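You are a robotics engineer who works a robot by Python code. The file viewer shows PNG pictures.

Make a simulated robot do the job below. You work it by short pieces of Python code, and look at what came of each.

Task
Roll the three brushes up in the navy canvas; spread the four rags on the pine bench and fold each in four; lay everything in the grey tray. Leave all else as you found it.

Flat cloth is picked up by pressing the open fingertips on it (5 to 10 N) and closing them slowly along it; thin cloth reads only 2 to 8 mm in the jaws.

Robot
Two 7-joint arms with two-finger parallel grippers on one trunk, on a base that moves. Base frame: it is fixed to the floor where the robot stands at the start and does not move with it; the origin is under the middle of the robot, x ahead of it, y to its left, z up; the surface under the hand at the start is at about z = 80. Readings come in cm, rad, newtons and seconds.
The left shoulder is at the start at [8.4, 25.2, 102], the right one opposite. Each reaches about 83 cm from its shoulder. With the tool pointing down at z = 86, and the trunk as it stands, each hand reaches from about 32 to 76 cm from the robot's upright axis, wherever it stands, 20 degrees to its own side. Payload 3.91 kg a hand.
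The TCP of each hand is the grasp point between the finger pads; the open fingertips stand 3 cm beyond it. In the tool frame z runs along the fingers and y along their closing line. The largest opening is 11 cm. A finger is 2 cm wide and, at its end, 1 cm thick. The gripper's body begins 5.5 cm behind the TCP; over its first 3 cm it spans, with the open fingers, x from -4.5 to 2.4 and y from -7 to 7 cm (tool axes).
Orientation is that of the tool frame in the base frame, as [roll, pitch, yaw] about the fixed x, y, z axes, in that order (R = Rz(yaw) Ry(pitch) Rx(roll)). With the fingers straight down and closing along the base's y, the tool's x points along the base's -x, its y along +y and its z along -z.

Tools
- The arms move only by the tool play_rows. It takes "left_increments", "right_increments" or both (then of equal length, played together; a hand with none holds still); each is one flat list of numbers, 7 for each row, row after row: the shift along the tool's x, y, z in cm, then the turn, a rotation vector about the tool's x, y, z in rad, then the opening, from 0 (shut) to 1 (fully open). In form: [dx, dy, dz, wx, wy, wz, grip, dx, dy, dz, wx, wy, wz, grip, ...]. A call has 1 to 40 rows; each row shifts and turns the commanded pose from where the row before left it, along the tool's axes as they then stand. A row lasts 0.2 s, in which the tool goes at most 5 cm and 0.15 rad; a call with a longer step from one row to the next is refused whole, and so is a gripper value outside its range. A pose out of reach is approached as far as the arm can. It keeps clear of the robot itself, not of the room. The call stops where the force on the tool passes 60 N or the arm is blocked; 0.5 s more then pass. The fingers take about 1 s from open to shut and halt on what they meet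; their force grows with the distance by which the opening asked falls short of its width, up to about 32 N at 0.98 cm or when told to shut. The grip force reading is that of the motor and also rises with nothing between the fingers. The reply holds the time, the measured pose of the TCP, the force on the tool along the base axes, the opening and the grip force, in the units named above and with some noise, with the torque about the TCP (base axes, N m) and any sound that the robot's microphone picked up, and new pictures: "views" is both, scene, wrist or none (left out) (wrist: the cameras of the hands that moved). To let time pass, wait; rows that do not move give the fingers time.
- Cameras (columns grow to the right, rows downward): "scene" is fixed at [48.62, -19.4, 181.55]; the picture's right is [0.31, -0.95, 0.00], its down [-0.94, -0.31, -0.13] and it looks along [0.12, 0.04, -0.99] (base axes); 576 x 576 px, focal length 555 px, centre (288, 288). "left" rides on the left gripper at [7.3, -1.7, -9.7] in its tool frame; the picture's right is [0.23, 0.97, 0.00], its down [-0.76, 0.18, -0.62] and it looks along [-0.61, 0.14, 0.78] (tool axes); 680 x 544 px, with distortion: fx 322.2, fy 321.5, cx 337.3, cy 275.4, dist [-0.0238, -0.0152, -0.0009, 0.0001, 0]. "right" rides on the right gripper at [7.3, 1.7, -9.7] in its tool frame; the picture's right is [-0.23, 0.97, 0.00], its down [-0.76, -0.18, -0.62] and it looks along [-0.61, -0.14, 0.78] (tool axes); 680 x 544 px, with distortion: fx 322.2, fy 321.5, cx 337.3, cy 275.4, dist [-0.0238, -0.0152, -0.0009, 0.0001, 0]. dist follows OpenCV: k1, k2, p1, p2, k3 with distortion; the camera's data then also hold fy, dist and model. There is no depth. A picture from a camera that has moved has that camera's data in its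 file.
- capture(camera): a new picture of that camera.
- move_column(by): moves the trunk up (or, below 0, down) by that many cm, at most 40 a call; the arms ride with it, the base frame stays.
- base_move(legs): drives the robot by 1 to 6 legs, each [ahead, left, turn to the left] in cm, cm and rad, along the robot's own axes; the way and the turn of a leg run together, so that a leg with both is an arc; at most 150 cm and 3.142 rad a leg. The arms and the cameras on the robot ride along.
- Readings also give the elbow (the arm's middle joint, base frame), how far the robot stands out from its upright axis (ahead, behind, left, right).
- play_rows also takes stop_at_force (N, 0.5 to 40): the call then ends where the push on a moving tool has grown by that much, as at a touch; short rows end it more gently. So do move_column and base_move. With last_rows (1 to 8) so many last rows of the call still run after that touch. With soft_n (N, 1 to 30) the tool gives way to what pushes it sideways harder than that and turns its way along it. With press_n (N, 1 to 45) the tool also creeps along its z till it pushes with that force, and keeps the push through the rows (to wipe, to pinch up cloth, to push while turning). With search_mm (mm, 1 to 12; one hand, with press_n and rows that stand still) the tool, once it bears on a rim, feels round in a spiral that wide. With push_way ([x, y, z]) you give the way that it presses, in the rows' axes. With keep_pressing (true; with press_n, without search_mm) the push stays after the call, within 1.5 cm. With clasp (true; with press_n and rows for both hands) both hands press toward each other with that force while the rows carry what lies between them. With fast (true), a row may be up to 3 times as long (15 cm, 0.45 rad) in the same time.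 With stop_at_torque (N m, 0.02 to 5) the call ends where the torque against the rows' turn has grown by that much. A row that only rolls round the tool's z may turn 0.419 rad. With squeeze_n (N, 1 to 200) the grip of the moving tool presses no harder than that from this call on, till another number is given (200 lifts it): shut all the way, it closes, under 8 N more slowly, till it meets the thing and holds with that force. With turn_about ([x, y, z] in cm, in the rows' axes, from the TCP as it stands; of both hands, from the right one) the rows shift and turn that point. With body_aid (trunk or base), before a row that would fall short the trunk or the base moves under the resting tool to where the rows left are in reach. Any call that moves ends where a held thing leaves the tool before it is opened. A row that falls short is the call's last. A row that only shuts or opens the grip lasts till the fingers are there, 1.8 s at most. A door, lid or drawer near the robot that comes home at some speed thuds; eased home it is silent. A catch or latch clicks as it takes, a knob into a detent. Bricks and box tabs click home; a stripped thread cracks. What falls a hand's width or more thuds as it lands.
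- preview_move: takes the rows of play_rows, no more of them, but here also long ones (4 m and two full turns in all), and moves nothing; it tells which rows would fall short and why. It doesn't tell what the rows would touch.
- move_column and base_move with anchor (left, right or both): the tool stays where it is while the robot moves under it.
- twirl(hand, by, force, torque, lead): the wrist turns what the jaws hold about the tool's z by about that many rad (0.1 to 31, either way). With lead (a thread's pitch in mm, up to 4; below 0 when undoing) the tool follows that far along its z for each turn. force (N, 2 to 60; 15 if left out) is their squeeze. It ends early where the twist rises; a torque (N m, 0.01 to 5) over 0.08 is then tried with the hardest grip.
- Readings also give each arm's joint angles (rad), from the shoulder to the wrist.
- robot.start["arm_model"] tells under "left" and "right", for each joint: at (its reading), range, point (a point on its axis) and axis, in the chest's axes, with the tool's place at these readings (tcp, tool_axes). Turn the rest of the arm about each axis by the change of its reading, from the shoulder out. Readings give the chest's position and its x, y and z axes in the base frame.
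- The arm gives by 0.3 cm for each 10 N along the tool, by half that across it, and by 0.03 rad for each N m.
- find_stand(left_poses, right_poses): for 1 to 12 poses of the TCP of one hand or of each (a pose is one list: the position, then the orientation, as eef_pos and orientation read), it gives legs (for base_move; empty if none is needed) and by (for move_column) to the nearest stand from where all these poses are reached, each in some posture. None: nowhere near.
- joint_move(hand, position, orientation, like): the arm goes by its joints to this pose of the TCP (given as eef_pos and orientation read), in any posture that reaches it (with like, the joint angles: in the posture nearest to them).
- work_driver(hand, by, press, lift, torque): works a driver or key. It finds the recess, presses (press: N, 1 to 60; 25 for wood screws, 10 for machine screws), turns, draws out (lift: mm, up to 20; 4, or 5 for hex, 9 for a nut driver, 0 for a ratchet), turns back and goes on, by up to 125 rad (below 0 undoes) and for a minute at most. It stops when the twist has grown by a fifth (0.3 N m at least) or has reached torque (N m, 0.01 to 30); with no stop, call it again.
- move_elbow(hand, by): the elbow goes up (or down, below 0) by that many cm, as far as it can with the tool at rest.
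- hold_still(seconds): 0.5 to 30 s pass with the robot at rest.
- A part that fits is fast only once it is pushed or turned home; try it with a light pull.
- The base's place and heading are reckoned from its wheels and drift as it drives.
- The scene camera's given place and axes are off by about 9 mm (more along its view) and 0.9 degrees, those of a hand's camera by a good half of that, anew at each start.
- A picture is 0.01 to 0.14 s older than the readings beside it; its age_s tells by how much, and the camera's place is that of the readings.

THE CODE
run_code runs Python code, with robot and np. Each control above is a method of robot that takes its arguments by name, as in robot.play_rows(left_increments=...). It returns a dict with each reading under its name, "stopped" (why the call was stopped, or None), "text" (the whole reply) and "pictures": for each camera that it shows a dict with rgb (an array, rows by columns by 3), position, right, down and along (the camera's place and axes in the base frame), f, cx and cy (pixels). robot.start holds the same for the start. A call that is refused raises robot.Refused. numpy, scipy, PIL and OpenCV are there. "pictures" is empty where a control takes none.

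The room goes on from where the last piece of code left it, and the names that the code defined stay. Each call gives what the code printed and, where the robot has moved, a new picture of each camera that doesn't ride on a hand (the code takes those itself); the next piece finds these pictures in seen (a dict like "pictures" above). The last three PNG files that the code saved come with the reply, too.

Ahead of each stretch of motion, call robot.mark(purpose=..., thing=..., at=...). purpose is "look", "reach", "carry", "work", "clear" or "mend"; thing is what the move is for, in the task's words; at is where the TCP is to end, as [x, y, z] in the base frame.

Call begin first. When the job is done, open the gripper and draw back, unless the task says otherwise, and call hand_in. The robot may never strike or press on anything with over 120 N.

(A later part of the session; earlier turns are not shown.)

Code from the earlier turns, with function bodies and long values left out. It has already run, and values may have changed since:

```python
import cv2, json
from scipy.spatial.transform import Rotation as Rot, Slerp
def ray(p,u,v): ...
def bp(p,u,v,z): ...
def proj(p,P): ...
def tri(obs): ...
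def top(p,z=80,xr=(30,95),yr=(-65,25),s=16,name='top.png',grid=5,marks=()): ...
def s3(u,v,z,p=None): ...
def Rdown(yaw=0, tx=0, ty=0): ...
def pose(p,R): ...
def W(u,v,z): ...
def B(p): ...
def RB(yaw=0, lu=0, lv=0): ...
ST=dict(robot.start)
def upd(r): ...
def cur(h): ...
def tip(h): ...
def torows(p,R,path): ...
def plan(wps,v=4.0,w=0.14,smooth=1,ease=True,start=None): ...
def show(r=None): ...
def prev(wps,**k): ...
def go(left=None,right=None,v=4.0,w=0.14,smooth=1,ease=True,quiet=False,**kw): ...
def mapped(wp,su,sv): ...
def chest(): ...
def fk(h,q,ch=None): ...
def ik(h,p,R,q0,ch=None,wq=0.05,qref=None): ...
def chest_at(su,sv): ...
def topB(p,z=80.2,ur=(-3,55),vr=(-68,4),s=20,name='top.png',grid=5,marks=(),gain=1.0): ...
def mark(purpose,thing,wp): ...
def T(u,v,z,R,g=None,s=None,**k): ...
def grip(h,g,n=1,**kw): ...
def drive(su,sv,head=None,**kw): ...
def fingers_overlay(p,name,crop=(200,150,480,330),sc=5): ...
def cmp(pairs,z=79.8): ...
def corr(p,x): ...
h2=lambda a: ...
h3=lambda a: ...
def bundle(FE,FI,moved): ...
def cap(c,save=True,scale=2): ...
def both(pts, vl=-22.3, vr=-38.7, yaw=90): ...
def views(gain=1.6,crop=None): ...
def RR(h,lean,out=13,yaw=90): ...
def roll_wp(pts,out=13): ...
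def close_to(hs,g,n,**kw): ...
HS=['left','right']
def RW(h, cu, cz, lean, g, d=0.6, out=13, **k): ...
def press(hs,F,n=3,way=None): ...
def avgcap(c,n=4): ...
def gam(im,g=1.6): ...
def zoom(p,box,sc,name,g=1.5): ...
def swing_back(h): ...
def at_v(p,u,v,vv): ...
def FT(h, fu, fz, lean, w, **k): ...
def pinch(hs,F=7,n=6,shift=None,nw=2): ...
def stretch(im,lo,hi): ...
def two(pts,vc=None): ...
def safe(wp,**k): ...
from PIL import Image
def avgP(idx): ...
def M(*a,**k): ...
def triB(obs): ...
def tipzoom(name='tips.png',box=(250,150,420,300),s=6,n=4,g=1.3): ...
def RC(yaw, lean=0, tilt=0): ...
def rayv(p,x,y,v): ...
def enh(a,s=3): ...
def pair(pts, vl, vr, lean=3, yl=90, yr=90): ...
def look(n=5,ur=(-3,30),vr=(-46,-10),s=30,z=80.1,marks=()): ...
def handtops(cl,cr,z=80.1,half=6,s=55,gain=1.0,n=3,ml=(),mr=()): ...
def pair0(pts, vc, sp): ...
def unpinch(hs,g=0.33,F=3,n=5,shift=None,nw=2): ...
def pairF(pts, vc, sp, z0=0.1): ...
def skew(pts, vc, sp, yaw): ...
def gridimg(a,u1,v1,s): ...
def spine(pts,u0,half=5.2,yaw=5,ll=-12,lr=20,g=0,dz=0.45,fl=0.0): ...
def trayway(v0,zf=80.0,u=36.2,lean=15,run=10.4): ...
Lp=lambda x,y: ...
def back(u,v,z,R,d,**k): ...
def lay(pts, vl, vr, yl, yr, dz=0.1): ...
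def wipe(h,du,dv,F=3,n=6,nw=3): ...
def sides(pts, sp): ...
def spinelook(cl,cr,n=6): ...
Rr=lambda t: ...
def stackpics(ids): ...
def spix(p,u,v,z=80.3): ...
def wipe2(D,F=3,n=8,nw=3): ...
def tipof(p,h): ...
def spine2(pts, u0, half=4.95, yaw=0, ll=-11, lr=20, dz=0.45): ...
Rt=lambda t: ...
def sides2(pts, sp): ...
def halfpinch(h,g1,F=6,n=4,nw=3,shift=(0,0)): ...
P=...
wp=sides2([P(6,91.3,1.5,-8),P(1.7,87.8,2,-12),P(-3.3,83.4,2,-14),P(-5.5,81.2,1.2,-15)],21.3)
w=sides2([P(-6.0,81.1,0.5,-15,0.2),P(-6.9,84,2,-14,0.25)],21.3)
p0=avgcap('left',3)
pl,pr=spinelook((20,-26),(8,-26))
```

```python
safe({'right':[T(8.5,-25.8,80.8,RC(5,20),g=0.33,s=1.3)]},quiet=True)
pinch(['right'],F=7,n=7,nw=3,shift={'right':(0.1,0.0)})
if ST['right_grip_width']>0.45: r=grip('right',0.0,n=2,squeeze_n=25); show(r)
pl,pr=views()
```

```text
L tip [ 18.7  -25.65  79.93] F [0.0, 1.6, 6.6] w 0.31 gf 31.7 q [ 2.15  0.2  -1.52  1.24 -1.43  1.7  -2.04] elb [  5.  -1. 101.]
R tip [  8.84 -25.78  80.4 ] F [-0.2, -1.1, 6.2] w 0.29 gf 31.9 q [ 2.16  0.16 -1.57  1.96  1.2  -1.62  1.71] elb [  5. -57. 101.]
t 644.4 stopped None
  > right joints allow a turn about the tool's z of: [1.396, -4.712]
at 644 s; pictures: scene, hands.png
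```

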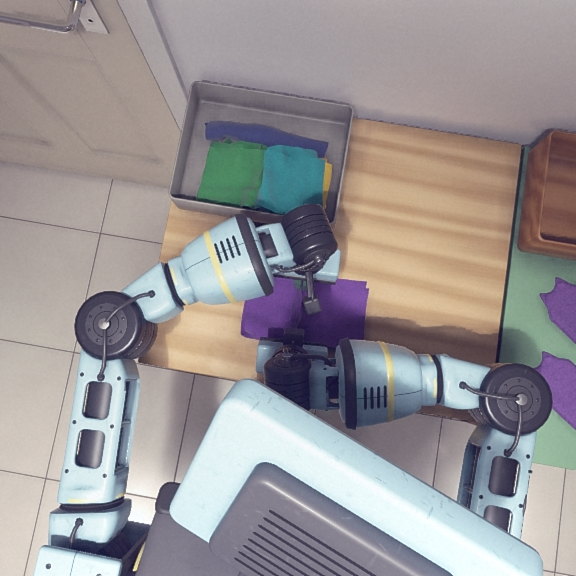

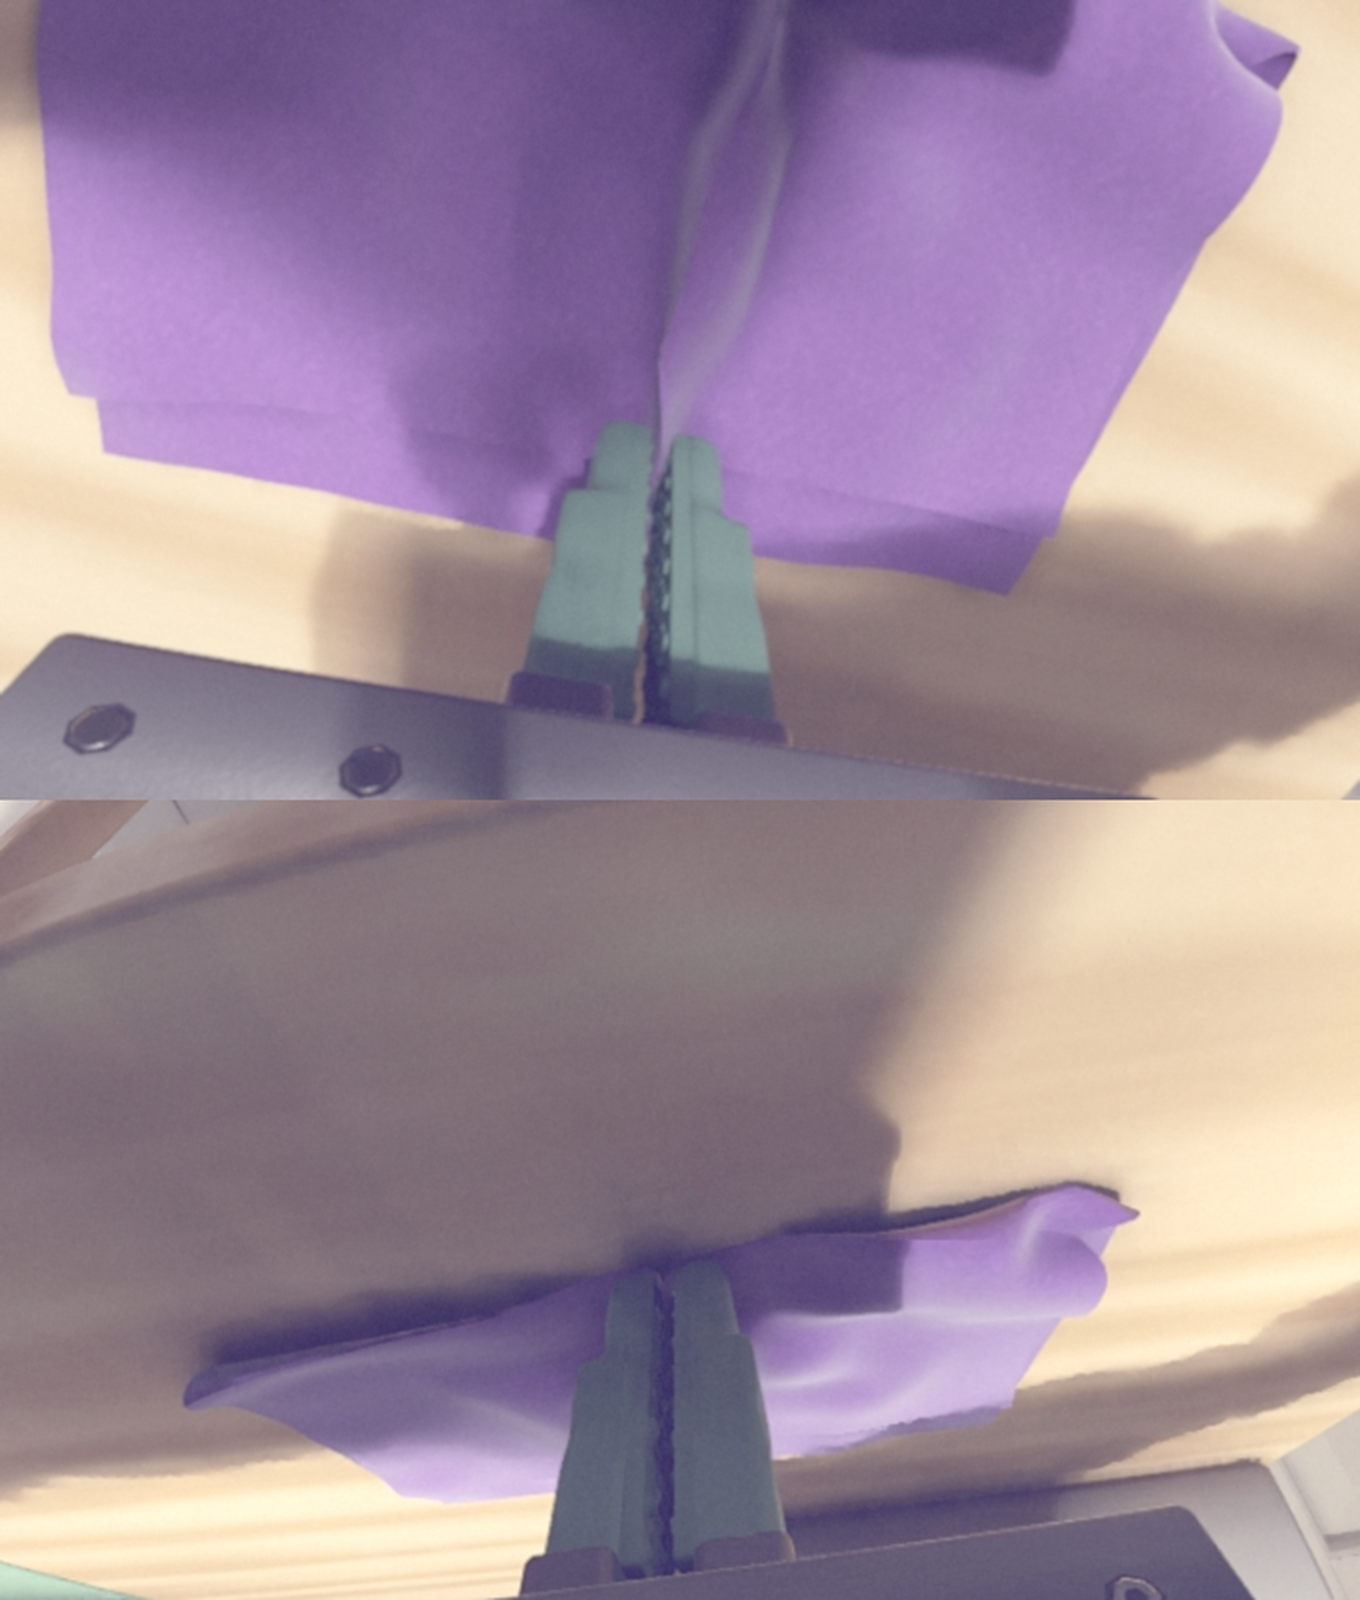

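```python
import inspect
print(ST if not isinstance(ST,dict) else {k:(v if not isinstance(v,dict) else list(v.keys())) for k,v in ST.items()})
views()
```

```text
{'stopped': None, 'text': "clock: 644.4\nleft_eef_pos: [62.56, -16.23, 82.87]\nleft_orientation: [3.136, -0.204, -2.944]\nleft_ft_force: [0.0, 1.6, 6.6]\nleft_wrist_torque: [-0.05, -0.12, 0.03]\nleft_grip_width: 0.31\nleft_grip_force: 31.7\nleft_joint angles: [2.149, 0.199, -1.524, 1.241, -1.433, 1.698, -2.04]\nleft_elbow: [44.81, 6.41, 100.7]\nright_eef_pos: [51.2, -18.14, 83.21]\nright_orientation: [3.138, 0.357, -2.918]\nright_ft_force: [-0.2, -1.1, 6.2]\nright_wrist_torque: [-0.05, -0.05, -0.02]\nright_grip_width: 0.29\nright_grip_force: 31.9\nright_joint angles: [2.164, 0.161, -1.574, 1.958, 1.201, -1.621, 1.714]\nright_elbow: [53.29, -49.29, 101.08]\nright joints allow a turn about the tool's z of: [1.396, -4.712]\ntrunk travel left (down, up): [-27.7, 23.8]\nrobot x, y, heading: [7.87, -28.41, 0.154]\nstands out: [66.0, 32.0, 36.0, 33.0]\nchest position: [14.56, -27.29, 102.72]\nchest axes: [[0.8115, 0.1222, -0.5714], [-0.1488, 0.9889, 0.0001], [0.5651, 0.085, 0.8207]]", 'clock': 644.4, 'left_eef_pos': [62.56, -16.23, 82.87], 'left_orientation': [3.136, -0.204, -2.944], 'left_ft_force': [0.0, 1.6, 6.6], 'left_wrist_torque': [-0.05, -0.12, 0.03], 'left_grip_width': 0.31, 'left_grip_force': 31.7, 'left_joint angles': [2.149, 0.199, -1.524, 1.241, -1.433, 1.698, -2.04], 'left_elbow': [44.81, 6.41, 100.7], 'right_eef_pos': [51.2, -18.14, 83.21], 'right_orientation': [3.138, 0.357, -2.918], 'right_ft_force': [-0.2, -1.1, 6.2], 'right_wrist_torque': [-0.05, -0.05, -0.02], 'right_grip_width': 0.29, 'right_grip_force': 31.9, 'right_joint angles': [2.164, 0.161, -1.574, 1.958, 1.201, -1.621, 1.714], 'right_elbow':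 [53.29, -49.29, 101.08], 'trunk travel left (down, up)': [-27.7, 23.8], 'robot x, y, heading': [7.87, -28.41, 0.154], 'stands out': [66.0, 32.0, 36.0, 33.0], 'chest position': [14.56, -27.29, 102.72], 'chest axes': [[0.8115, 0.1222, -0.5714], [-0.1488, 0.9889, 0.0001], [0.5651, 0.085, 0.8207]], 'pictures': ['scene', 'right', 'left'], 'arm_model': ['left', 'right'], "left joints allow a turn about the tool's z of": [0.873, -5.061], 'stopped in row 8 (left hand)': "the force on the tool changed by as much as was asked; the commanded pose now lies on the row's line, as far along as the tool got", 'left_mean force': [-0.59, 1.48, 8.47], 'right_mean force': [0.27, -0.08, 6.08], "right joints allow a turn about the tool's z of": [1.396, -4.712], 'stopped in row 5 (right hand)': 'the held thing left the tool; the commanded pose is now the measured one', 'stopped in row 5 (left hand)': 'the held thing left the tool; the commanded pose is now the measured one', 'right hand out of reach, approached as far as the arm can': 'row 8 (row 8: the arm is stretched; short by 0.4 cm and 0.052 rad)', 'left hand out of reach, approached as far as the arm can': 'row 3 (row 3: the arm is stretched; short by 0.4 cm and 0.0 rad)', 'stopped in row 6 (left hand)': 'the held thing left the tool; the commanded pose is now the measured one'}
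at 644 s; pictures: hands.png
```

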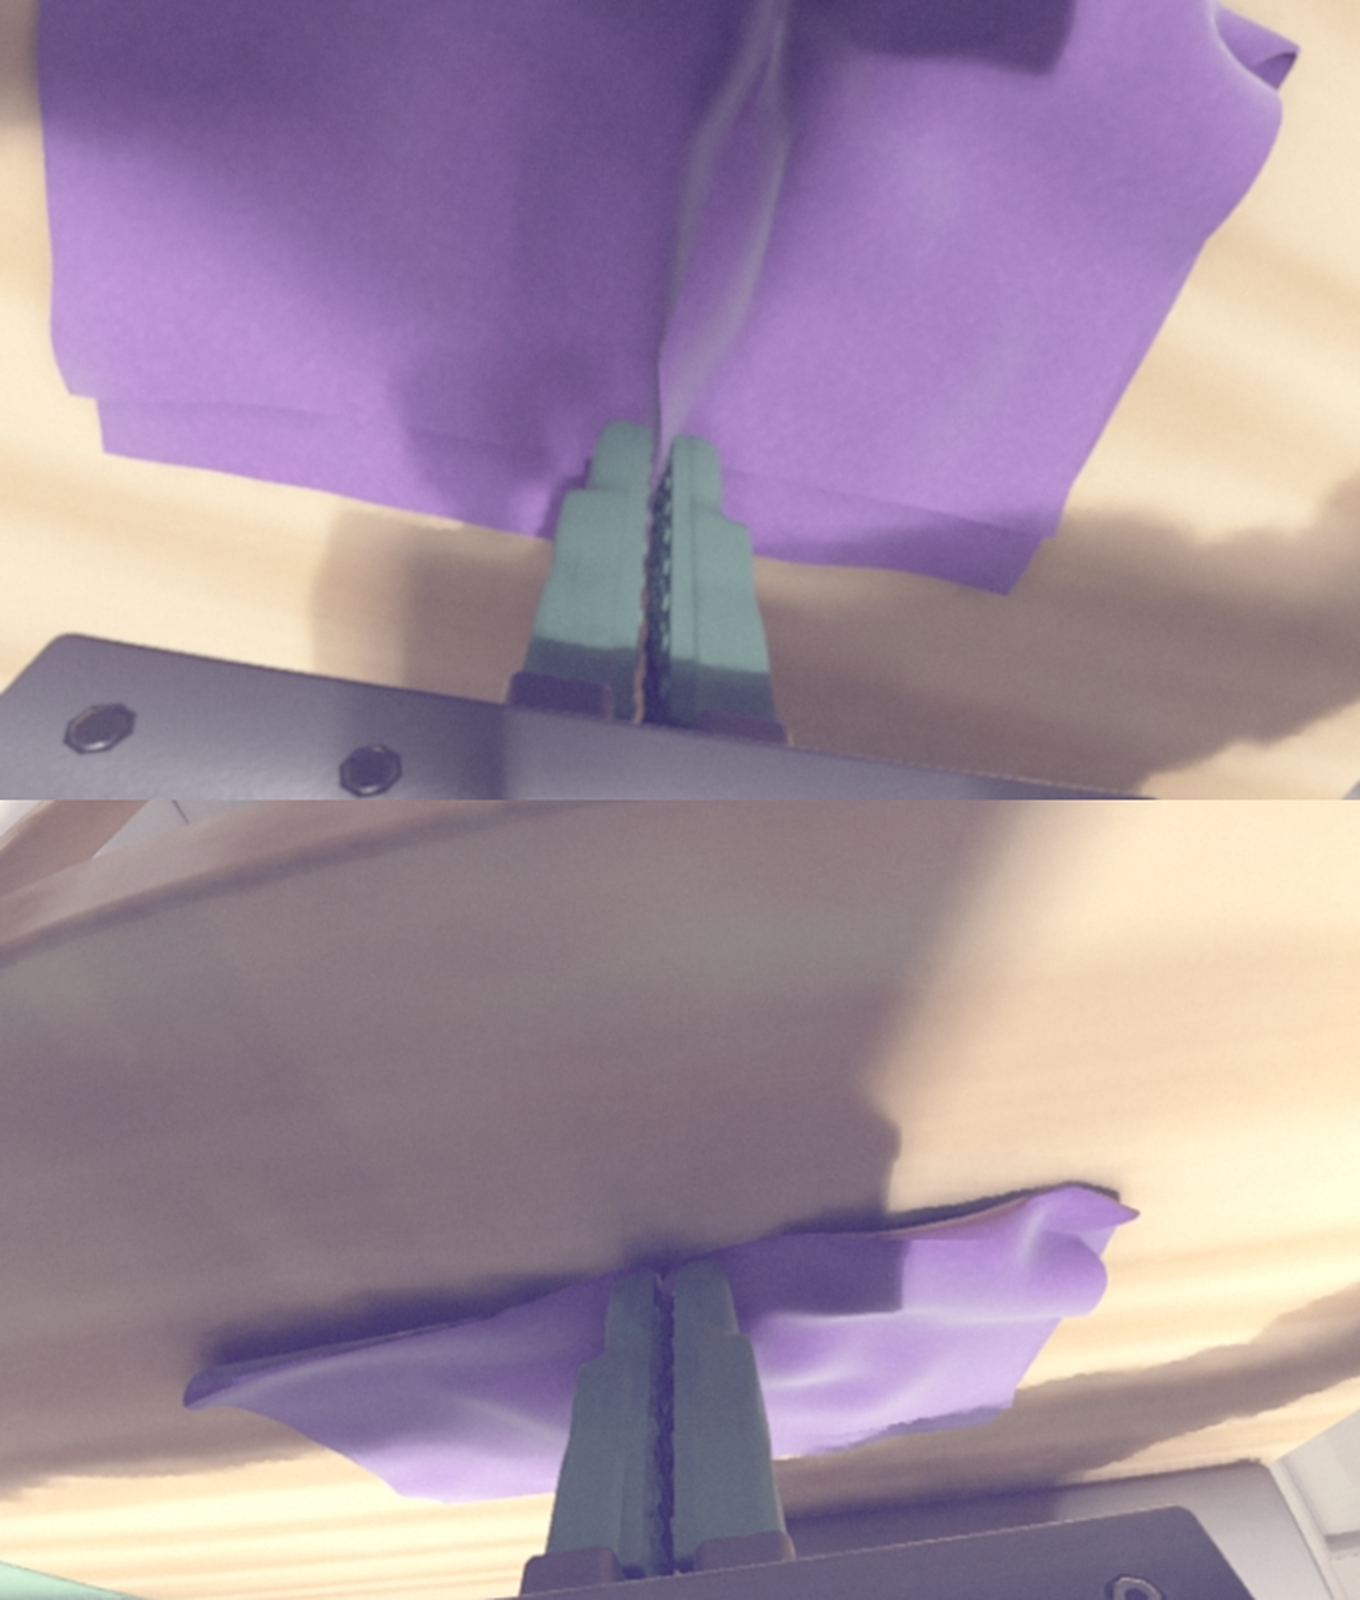

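```python
wp=spine([(-25.3,87,2,-5),(-22,93.8,2,-17)],13.8,half=4.95,yaw=1,ll=-11)
mark('work','purple rag',wp['left'][-1])
r=safe(wp,squeeze_n=25)
P=views()
```

```text
L tip [ 18.76 -21.84  93.47] F [-0.1, 0.3, 1.0] w 0.29 gf 31.9 q [ 2.44  0.27 -1.59  1.23 -1.18  1.81 -2.12] elb [  4.   2. 110.]
R tip [  8.93 -22.04  93.97] F [-0.4, -0.2, -0.2] w 0.29 gf 31.6 q [ 2.27  0.18 -1.29  1.92  1.38 -1.59  1.76] elb [  5. -58. 106.]
t 646.9 stopped None
  > left joints allow a turn about the tool's z of: [0.873, -5.585]
  > right joints allow a turn about the tool's z of: [1.396, -4.712]
at 647 s; pictures: scene, hands.png
```

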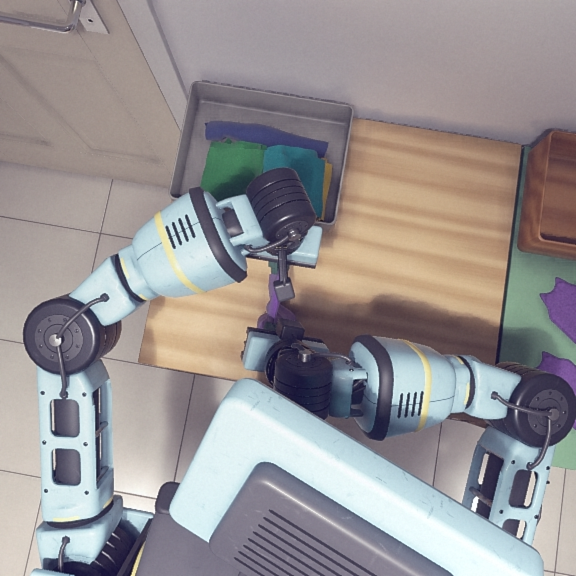

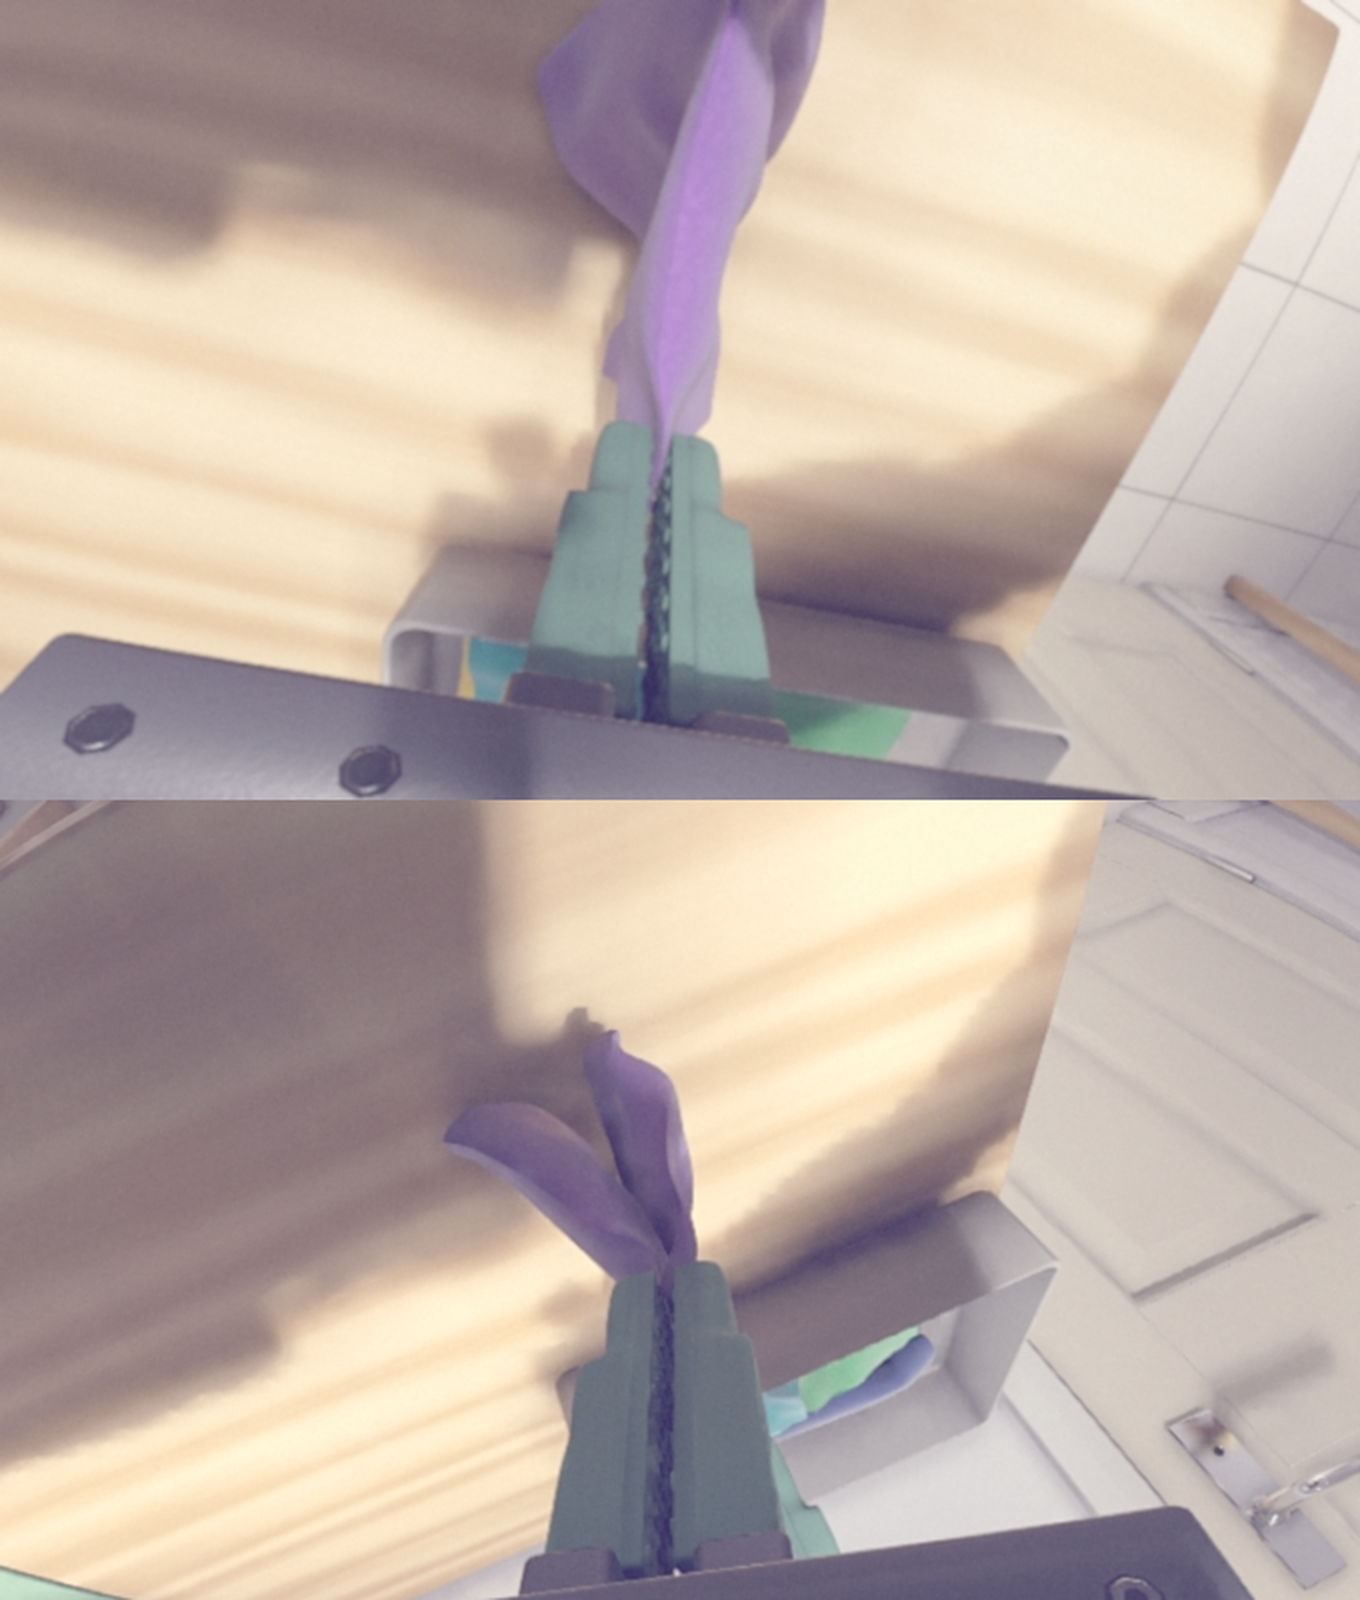

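```python
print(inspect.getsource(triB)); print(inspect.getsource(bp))
pl,pr=P
try:
    print(triB(pl,(270,39),pr,(222.5,169)))
except Exception as e: print(e)
for z in (80,81,82,83,84,85): print(z, bp(pr,(222.5,169),z), bp(pr,(307,116),z), bp(pl,(270,39),z), bp(pl,(303,187),z))
```

```text
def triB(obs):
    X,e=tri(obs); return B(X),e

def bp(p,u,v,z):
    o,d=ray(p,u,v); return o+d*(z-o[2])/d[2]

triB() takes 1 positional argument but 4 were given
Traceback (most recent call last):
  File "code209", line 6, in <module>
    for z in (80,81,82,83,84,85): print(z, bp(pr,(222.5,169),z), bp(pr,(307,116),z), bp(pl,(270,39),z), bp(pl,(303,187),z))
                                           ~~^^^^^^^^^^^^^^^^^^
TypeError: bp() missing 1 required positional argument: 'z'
at 647 s; pictures: none, as the robot has not moved
```

```python
print(triB([(pl,270,39),(pr,222.5,169)]))
for z in (80,81,82,83,84,85): print(z, B(bp(pr,222.5,169,z)), B(bp(pr,307,116,z)), B(bp(pl,270,39,z)), B(bp(pl,303,187,z)))
```

```text
(array([ 10.89, -27.03,  81.4 ]), [0.31, 0.31])
80 [ 11.73 -26.97  80.  ] [ 10.44 -19.5   80.  ] [ 10.69 -27.58  80.  ] [ 20.06 -23.38  80.  ]
81 [ 11.1  -26.79  81.  ] [  9.88 -19.65  81.  ] [ 10.82 -27.41  81.  ] [ 19.84 -23.37  81.  ]
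82 [ 10.48 -26.61  82.  ] [  9.31 -19.8   82.  ] [ 10.96 -27.24  82.  ] [ 19.62 -23.35  82.  ]
83 [  9.86 -26.44  83.  ] [  8.74 -19.94  83.  ] [ 11.09 -27.07  83.  ] [ 19.4  -23.34  83.  ]
84 [  9.24 -26.26  84.  ] [  8.18 -20.09  84.  ] [ 11.22 -26.9   84.  ] [ 19.18 -23.33  84.  ]
85 [  8.62 -26.09  85.  ] [  7.61 -20.24  85.  ] [ 11.35 -26.73  85.  ] [ 18.97 -23.32  85.  ]
at 647 s; pictures: none, as the robot has not moved
```

```python
t=-28
wp=spine([(-22.3,92.4,1.5,t),(-27.5,91.2,1.8,t),(-30.3,89.0,1.8,t)],13.8,half=4.95,yaw=0,ll=-11)
mark('work','purple rag',wp['left'][-1])
r=safe(wp)
P=views()
```

```text
L tip [ 18.84 -30.33  88.99] F [-0.7, 0.2, 0.8] w 0.29 gf 32.6 q [ 2.37  0.05 -1.6   1.07 -1.23  1.74 -2.1 ] elb [  5.  -6. 108.]
R tip [  8.86 -30.34  89.43] F [-0.3, -0.1, 0.2] w 0.29 gf 31.5 q [ 2.07  0.56 -1.25  2.24  1.25 -1.4   1.76] elb [  2. -70.  99.]
t 649.1 stopped None
  > left joints allow a turn about the tool's z of: [0.873, -5.411]
  > right joints allow a turn about the tool's z of: [1.571, -4.887]
at 649 s; pictures: scene, hands.png
```

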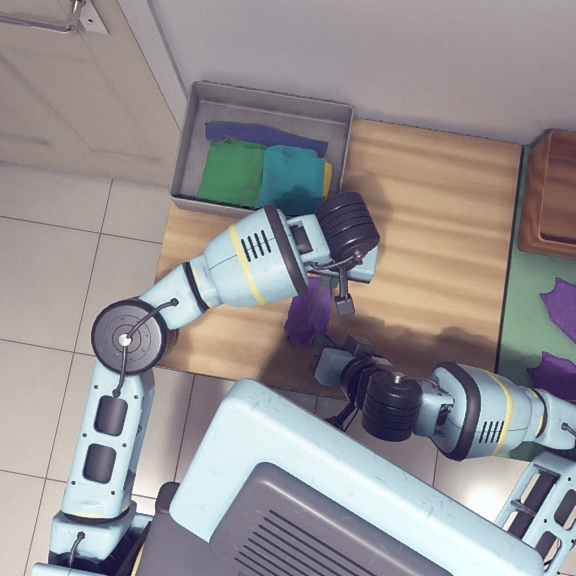

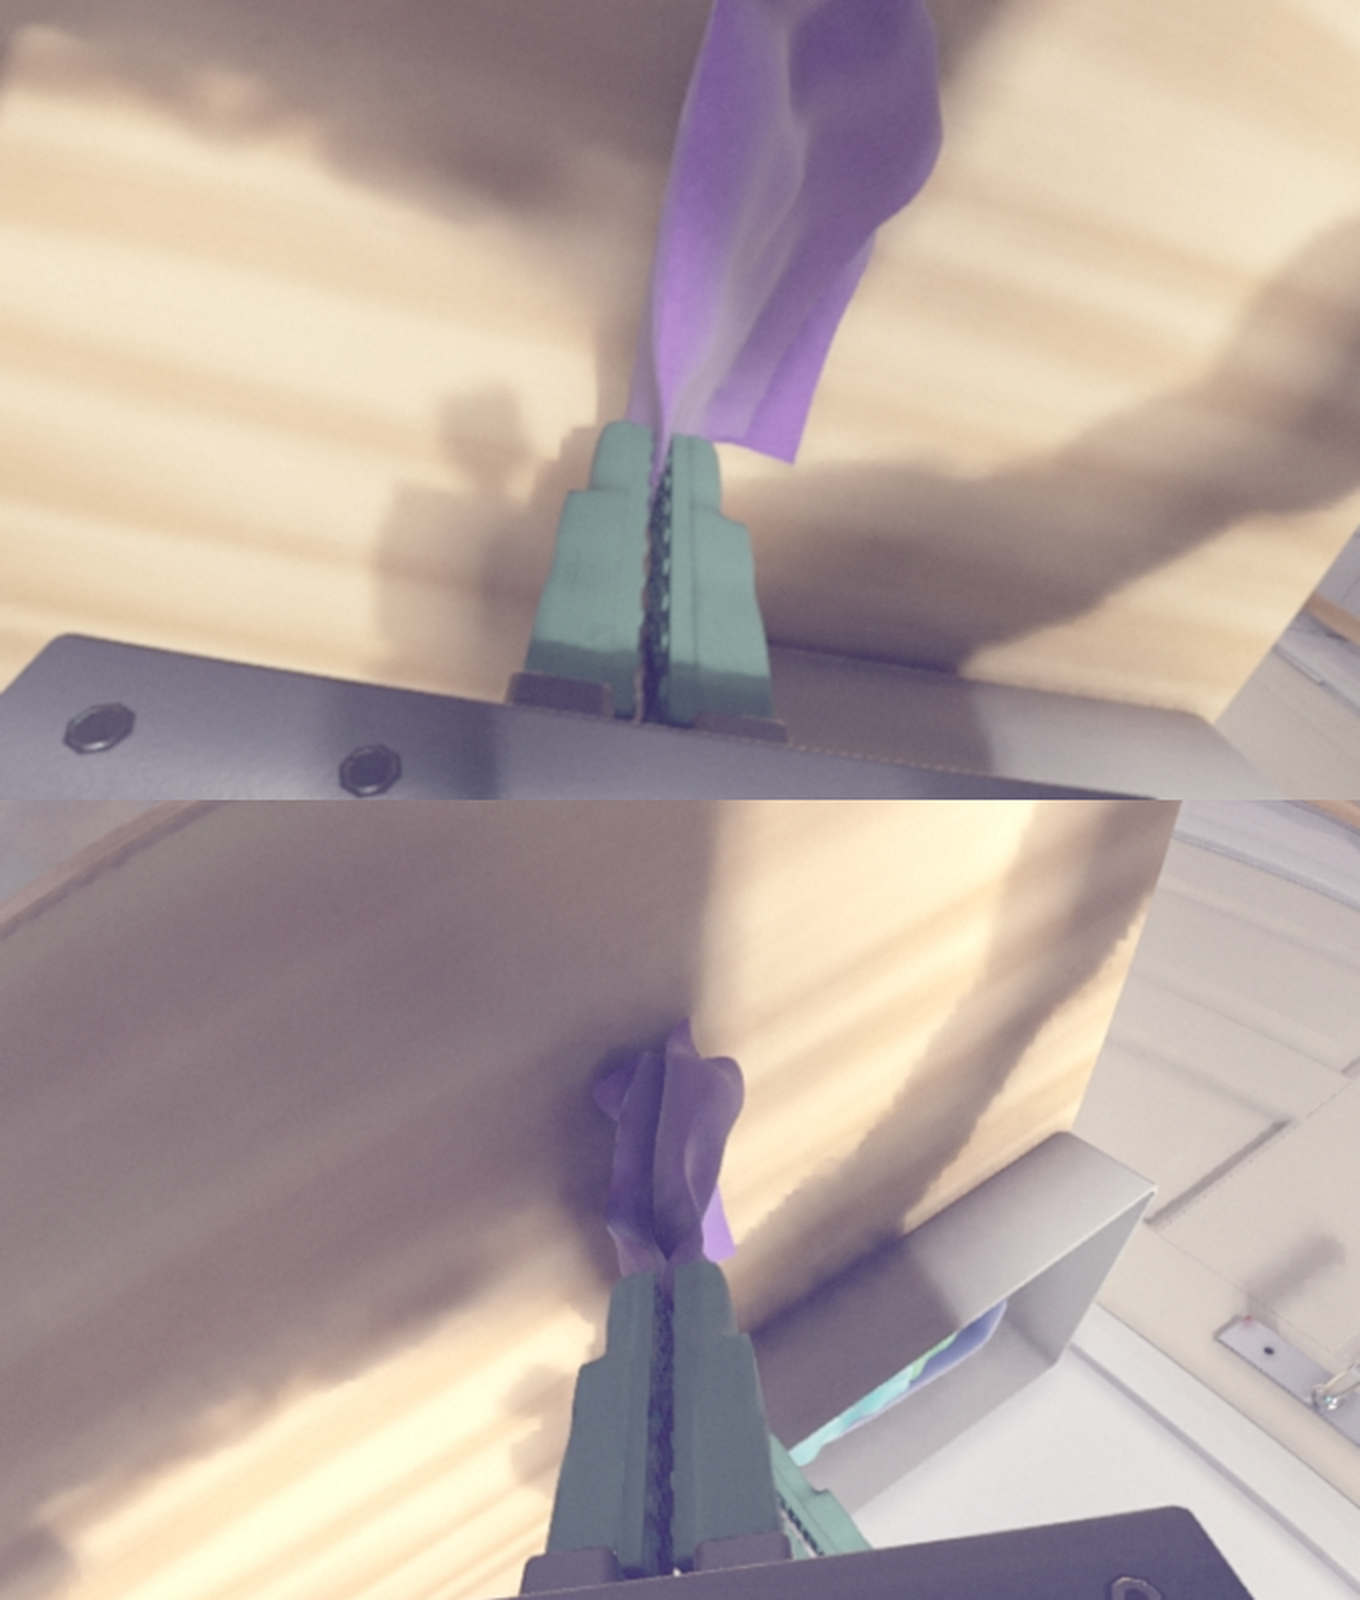

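```python
pr=avgcap('right',4); pl=avgcap('left',4)
a=pr['rgb'][90:250,270:400].astype(float)
a=(a-a.min())/(np.percentile(a,97)-a.min()); a=(np.clip(a,0,1)**0.6*255).astype('uint8')
b=pl['rgb'][0:260,290:500].astype(float)
b=(b-b.min())/(np.percentile(b,97)-b.min()); b=(np.clip(b,0,1)**0.7*255).astype('uint8')
Image.fromarray(np.hstack([cv2.resize(a,(780,960),interpolation=cv2.INTER_CUBIC),cv2.resize(b,(775,960),interpolation=cv2.INTER_CUBIC)])).save('z.png')
for q in [(297,146),(343,109),(369,130),(367,226)]: print(q,[B(bp(pr,*q,z)) for z in (80.1,81.5)])
print(B(bp(pl,397,231,80.1)))
```

```text
(297, 146) [array([  9.65, -27.76,  80.1 ]), array([  8.68, -28.15,  81.5 ])]
(343, 109) [array([  9.05, -24.03,  80.1 ]), array([  8.12, -24.71,  81.5 ])]
(369, 130) [array([ 11.51, -22.4 ,  80.1 ]), array([ 10.39, -23.2 ,  81.5 ])]
(367, 226) [array([ 20.81, -24.19,  80.1 ]), array([ 18.96, -24.85,  81.5 ])]
[ 20.83 -24.51  80.1 ]
at 649 s; pictures: z.png
```

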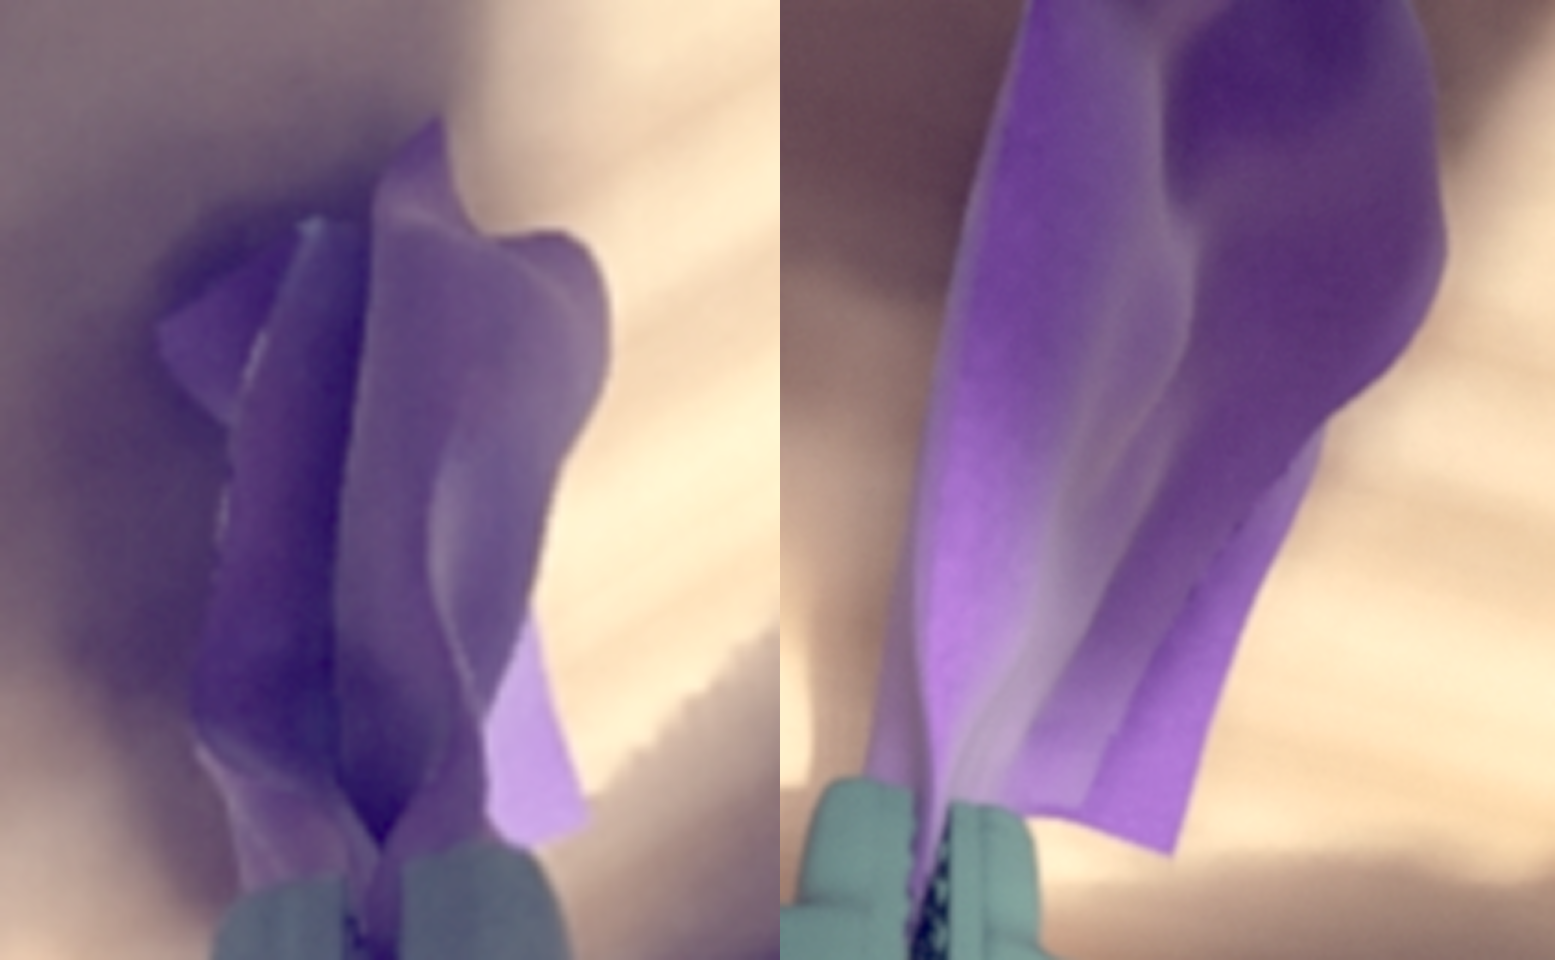

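```python
for vend in (-39,-40,-41,-42):
  for fl in (0,-0.3,-0.5):
    wp=spine([(-33.5,91.2,2,t),(-36.3,89.5,2,t),(vend+1.8,86.5,2,t),(vend+0.5,83,1.5,t),(vend,81.6,1,t)],13.8,half=4.95,yaw=0,ll=-11,fl=fl)
    s=prev(wp); print(vend,fl,s[:260].replace('\n',' | '))
```

```text
-39 0 every row is in reach
-39 -0.3 every row is in reach
-39 -0.5 every row is in reach
-40 0 left hand would fall short: row 9, 10, 11, 12 (row 9: the arm would meet the robot's body; short by 1.2 cm and 0.0 rad; no clear posture reaches the last pose from here; it does with the base 0.0 cm ahead and -10.0 to the left; it does with the tool turned by 
-40 -0.3 every row is in reach
-40 -0.5 every row is in reach
-41 0 left hand would fall short: row 7, 8, 9, 10, 11, 12 (row 7: the arm would meet the robot's body; short by 1.0 cm and 0.0 rad; no clear posture reaches the last pose from here; it does with the base 0.0 cm ahead and -10.0 to the left; it does with the tool turn
-41 -0.3 every row is in reach
-41 -0.5 every row is in reach
-42 0 left hand would fall short: row 7, 8, 9, 10, 11 (row 7: the arm would meet the robot's body; short by 1.6 cm and 0.0 rad; no clear posture reaches the last pose from here; it does with the base 0.0 cm ahead and -10.0 to the left; it does with the tool turned b
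-42 -0.3 every row is in reach
-42 -0.5 every row is in reach
at 649 s; pictures: scene
```

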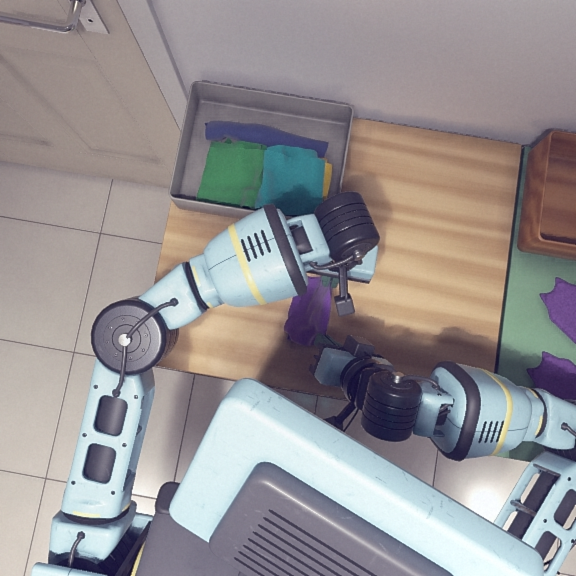

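```python
wp=spine([(-33.8,91.2,2,t),(-36.3,90.0,1.8,t)],13.8,half=4.95,yaw=0,ll=-11,fl=-0.25)
mark('work','purple rag',wp['left'][-1])
r=safe(wp)
def zoom2():
    pr=avgcap('right',3); pl=avgcap('left',3)
    a=pr['rgb'][60:270,260:430].astype(float)
    a=(a-a.min())/(np.percentile(a,97)-a.min()); a=(np.clip(a,0,1)**0.6*255).astype('uint8')
    b=pl['rgb'][0:300,280:560].astype(float)
    b=(b-b.min())/(np.percentile(b,97)-b.min()); b=(np.clip(b,0,1)**0.7*255).astype('uint8')
    Image.fromarray(np.hstack([cv2.resize(a,(170*4,210*4),interpolation=cv2.INTER_CUBIC),cv2.resize(b,(784,840),interpolation=cv2.INTER_CUBIC)])).save('z.png'); return pl,pr
pl,pr=zoom2()
```

```text
L tip [ 18.73 -36.28  90.07] F [-0.4, 0.1, 0.6] w 0.29 gf 32.4 q [ 2.35 -0.06 -1.54  0.95 -1.21  1.68 -2.11] elb [  4.  -9. 108.]
R tip [  8.84 -36.21  90.39] F [-0.5, -0.1, 0.1] w 0.29 gf 32.1 q [ 2.05  0.74 -1.17  2.31  1.36 -1.39  1.64] elb [ -2. -75.  99.]
t 651.2 stopped None
  > left joints allow a turn about the tool's z of: [0.873, -5.411]
  > right joints allow a turn about the tool's z of: [1.396, -4.712]
at 651 s; pictures: scene, z.png
```

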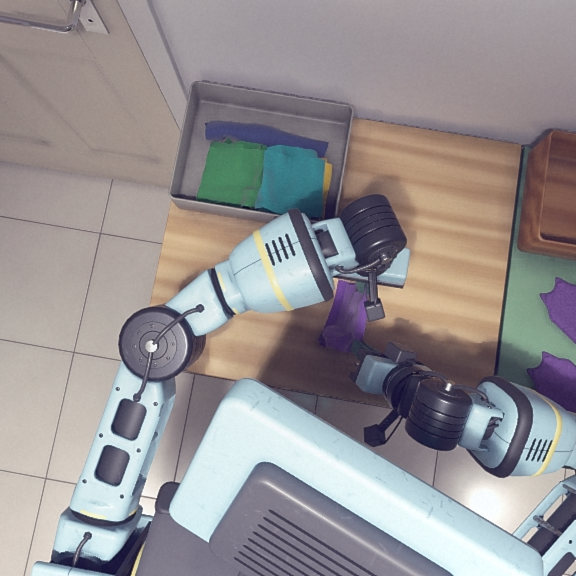

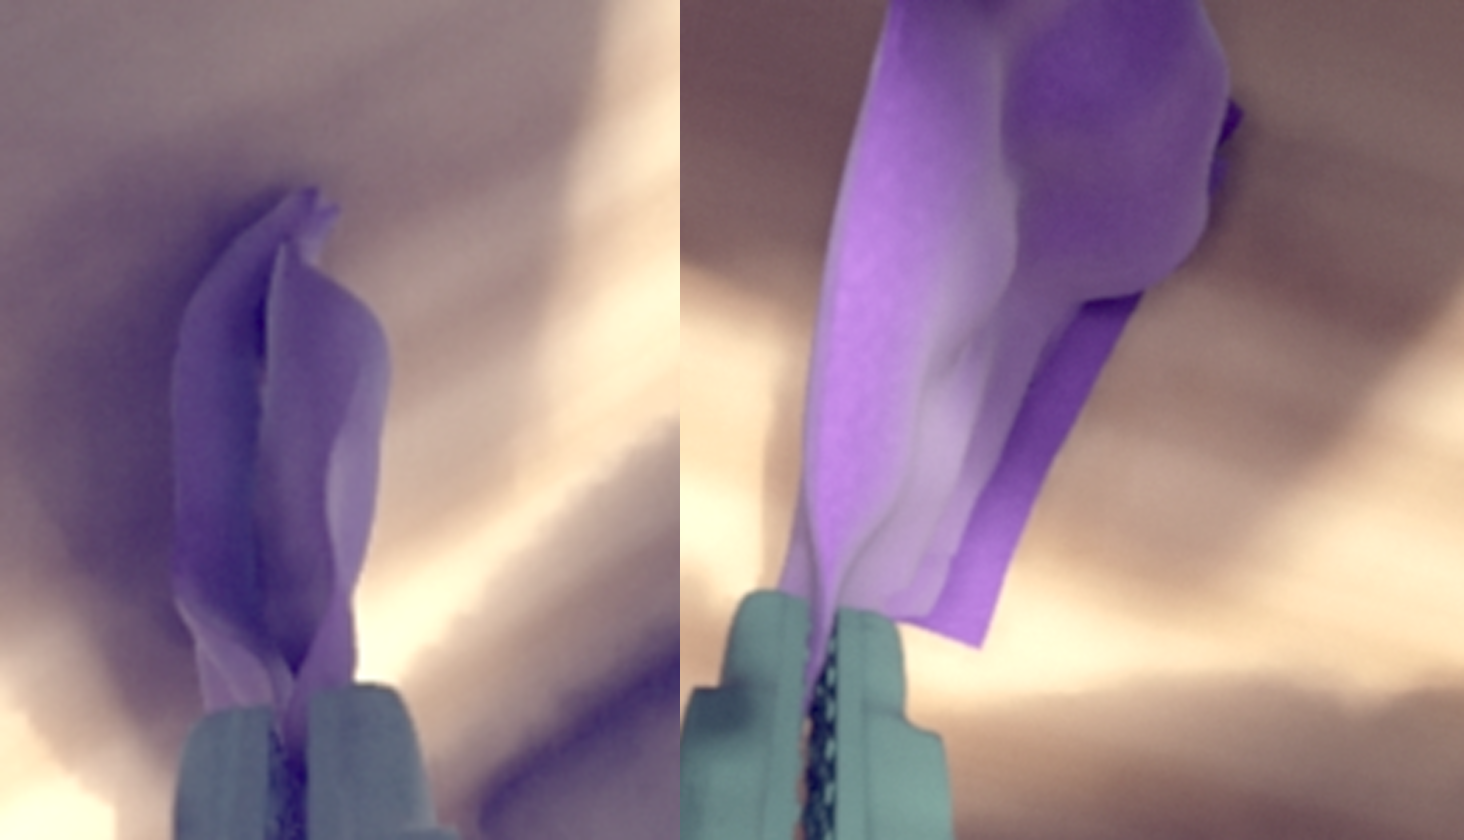

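```python
print(B(bp(pl,387,231,80.1)),B(bp(pl,481,39,80.3)),B(bp(pr,260+318/4,60+190/4,80.3)))
for vend in (-42,-43):
  for fl in (-0.35,-0.5,-0.7):
    wp=spine([(vend+5.2,87.8,2,t),(vend+3.7,86,2,t),(vend+1.3,83,1.5,t),(vend,81.6,1,t)],13.8,half=4.95,yaw=-1,ll=-11,fl=fl)
    s=prev(wp); print(vend,fl,s[:200].replace('\n',' | '))
for v in (-42,-43,-44):
  for lv in (0,5,10,15):
    Rk=Rot.from_rotvec(-np.radians(lv)*(W(1,0,0)-W(0,0,0)))*RC(3,6)
    s=prev({'left':[T(15,-38,90,Rk,g=0),T(13.5,v,81,Rk,g=0)]}); print(v,lv,s[:120].replace('\n',' | '))
```

```text
[ 21.   -32.27  80.1 ] [  8.29 -30.44  80.3 ] [  9.23 -29.88  80.3 ]
-42 -0.35 every row is in reach
-42 -0.5 every row is in reach
-42 -0.7 every row is in reach
-43 -0.35 left hand would fall short: row 10 (row 10: the arm would meet the robot's body; short by 0.7 cm and 0.0 rad; no clear posture reaches the last pose from here; it does with the base 0.0 cm ahead and -
-43 -0.5 every row is in reach
-43 -0.7 every row is in reach
-42 0 left hand would fall short: row 6, 7, 8 (row 6: the arm would meet the other arm; short by 2.1 cm and 0.0 rad; the last 
-42 5 left hand would fall short: row 6, 7, 8 (row 6: the arm would meet the other arm; short by 1.2 cm and 0.0 rad; the last 
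-42 10 left hand would fall short: row 7, 8 (row 7: the arm would meet the other arm; short by 2.5 cm and 0.0 rad; the last pos
-42 15 left hand would fall short: row 7, 8 (row 7: the arm would meet the other arm; short by 2.5 cm and 0.0 rad; the last pos
-43 0 left hand would fall short: row 6, 7, 8 (row 6: the arm would meet the other arm; short by 2.3 cm and 0.0 rad; the last 
-43 5 left hand would fall short: row 6, 7, 8 (row 6: the arm would meet the other arm; short by 1.6 cm and 0.0 rad; the last 
-43 10 left hand would fall short: row 6, 7, 8 (row 6: the arm would meet the other arm; short by 0.7 cm and 0.0 rad; the last 
-43 15 left hand would fall short: row 7, 8 (row 7: the arm would meet the other arm; short by 2.5 cm and 0.0 rad; the last pos
-44 0 left hand would fall short: row 6, 7, 8 (row 6: the arm would meet the other arm; short by 2.6 cm and 0.0 rad; the last 
-44 5 left hand would fall short: row 6, 7, 8 (row 6: the arm would meet the other arm; short by 2.0 cm and 0.0 rad; the last 
-44 10 left hand would fall short: row 6, 7, 8 (row 6: the arm would meet the other arm; short by 1.2 cm and 0.0 rad; the last 
-44 15 left hand would fall short: row 6, 7, 8 (row 6: the arm would meet the other arm; short by 0.3 cm and 0.0 rad; the last
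at 651 s; pictures: scene
```

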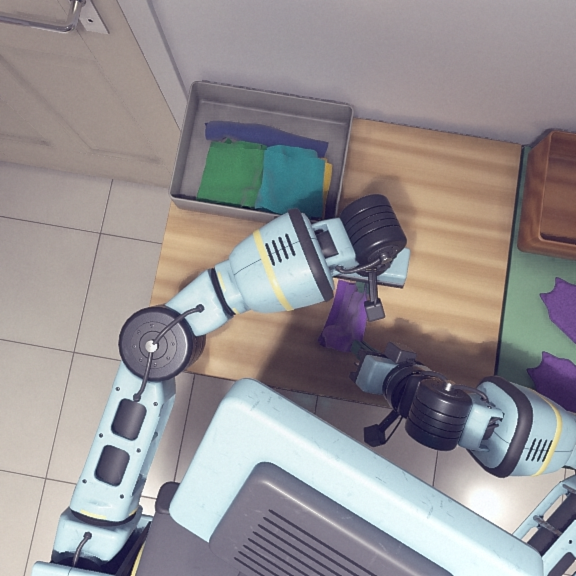

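```python
for v in (-42,-43):
  for lv in (0,6,12):
    Rk=Rot.from_rotvec(-np.radians(lv)*(W(1,0,0)-W(0,0,0)))*RC(3,6); q=T(13.5,v,80.2,Rk)
    r=robot.find_stand(left_poses=[[*map(float,q['p']),*map(float,q['R'].as_euler('xyz'))]]); print(v,lv,r['text'][:200].replace('\n',' | '))
vend=-42.2
wp=spine([(-37.9,87.6,2,t),(-39,85.8,2,t),(-41,83,1.5,t),(vend,81.6,1,t)],13.8,half=4.95,yaw=-1,ll=-11,fl=-0.35)
mark('work','purple rag',wp['left'][-1])
r=safe(wp)
pl,pr=views()
topB(pl,80.6,(4,26),(-48,-26),45,'top.png',grid=1)
```

```text
-42 0 legs: [[0.0, 0.0, -0.262]] | by: 0.0
-42 6 legs: [[0.0, -7.5, 0.0]] | by: 0.0
-42 12 legs: [[0.0, -7.5, 0.0]] | by: 0.0
-43 0 legs: [[0.0, 0.0, -0.262]] | by: 0.0
-43 6 legs: [[0.0, 0.0, -0.262]] | by: 0.0
-43 12 legs: [[0.0, -7.5, 0.0]] | by: 0.0
L tip [ 18.8  -42.28  81.63] F [-0.9, 0.5, 0.9] w 0.29 gf 31.7 q [ 2.21 -0.24 -1.58  0.75 -1.28  1.55 -2.2 ] elb [  4. -15. 103.]
R tip [  8.86 -42.2   81.98] F [0.0, -0.1, 0.2] w 0.29 gf 32.0 q [ 1.84  0.98 -1.25  2.38  1.2  -1.21  1.49] elb [ -8. -81.  96.]
t 653.8 stopped None
  > left joints allow a turn about the tool's z of: [0.698, -0.873]
  > right joints allow a turn about the tool's z of: [1.571, -4.538]
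at 654 s; pictures: scene, hands.png, top.png
```

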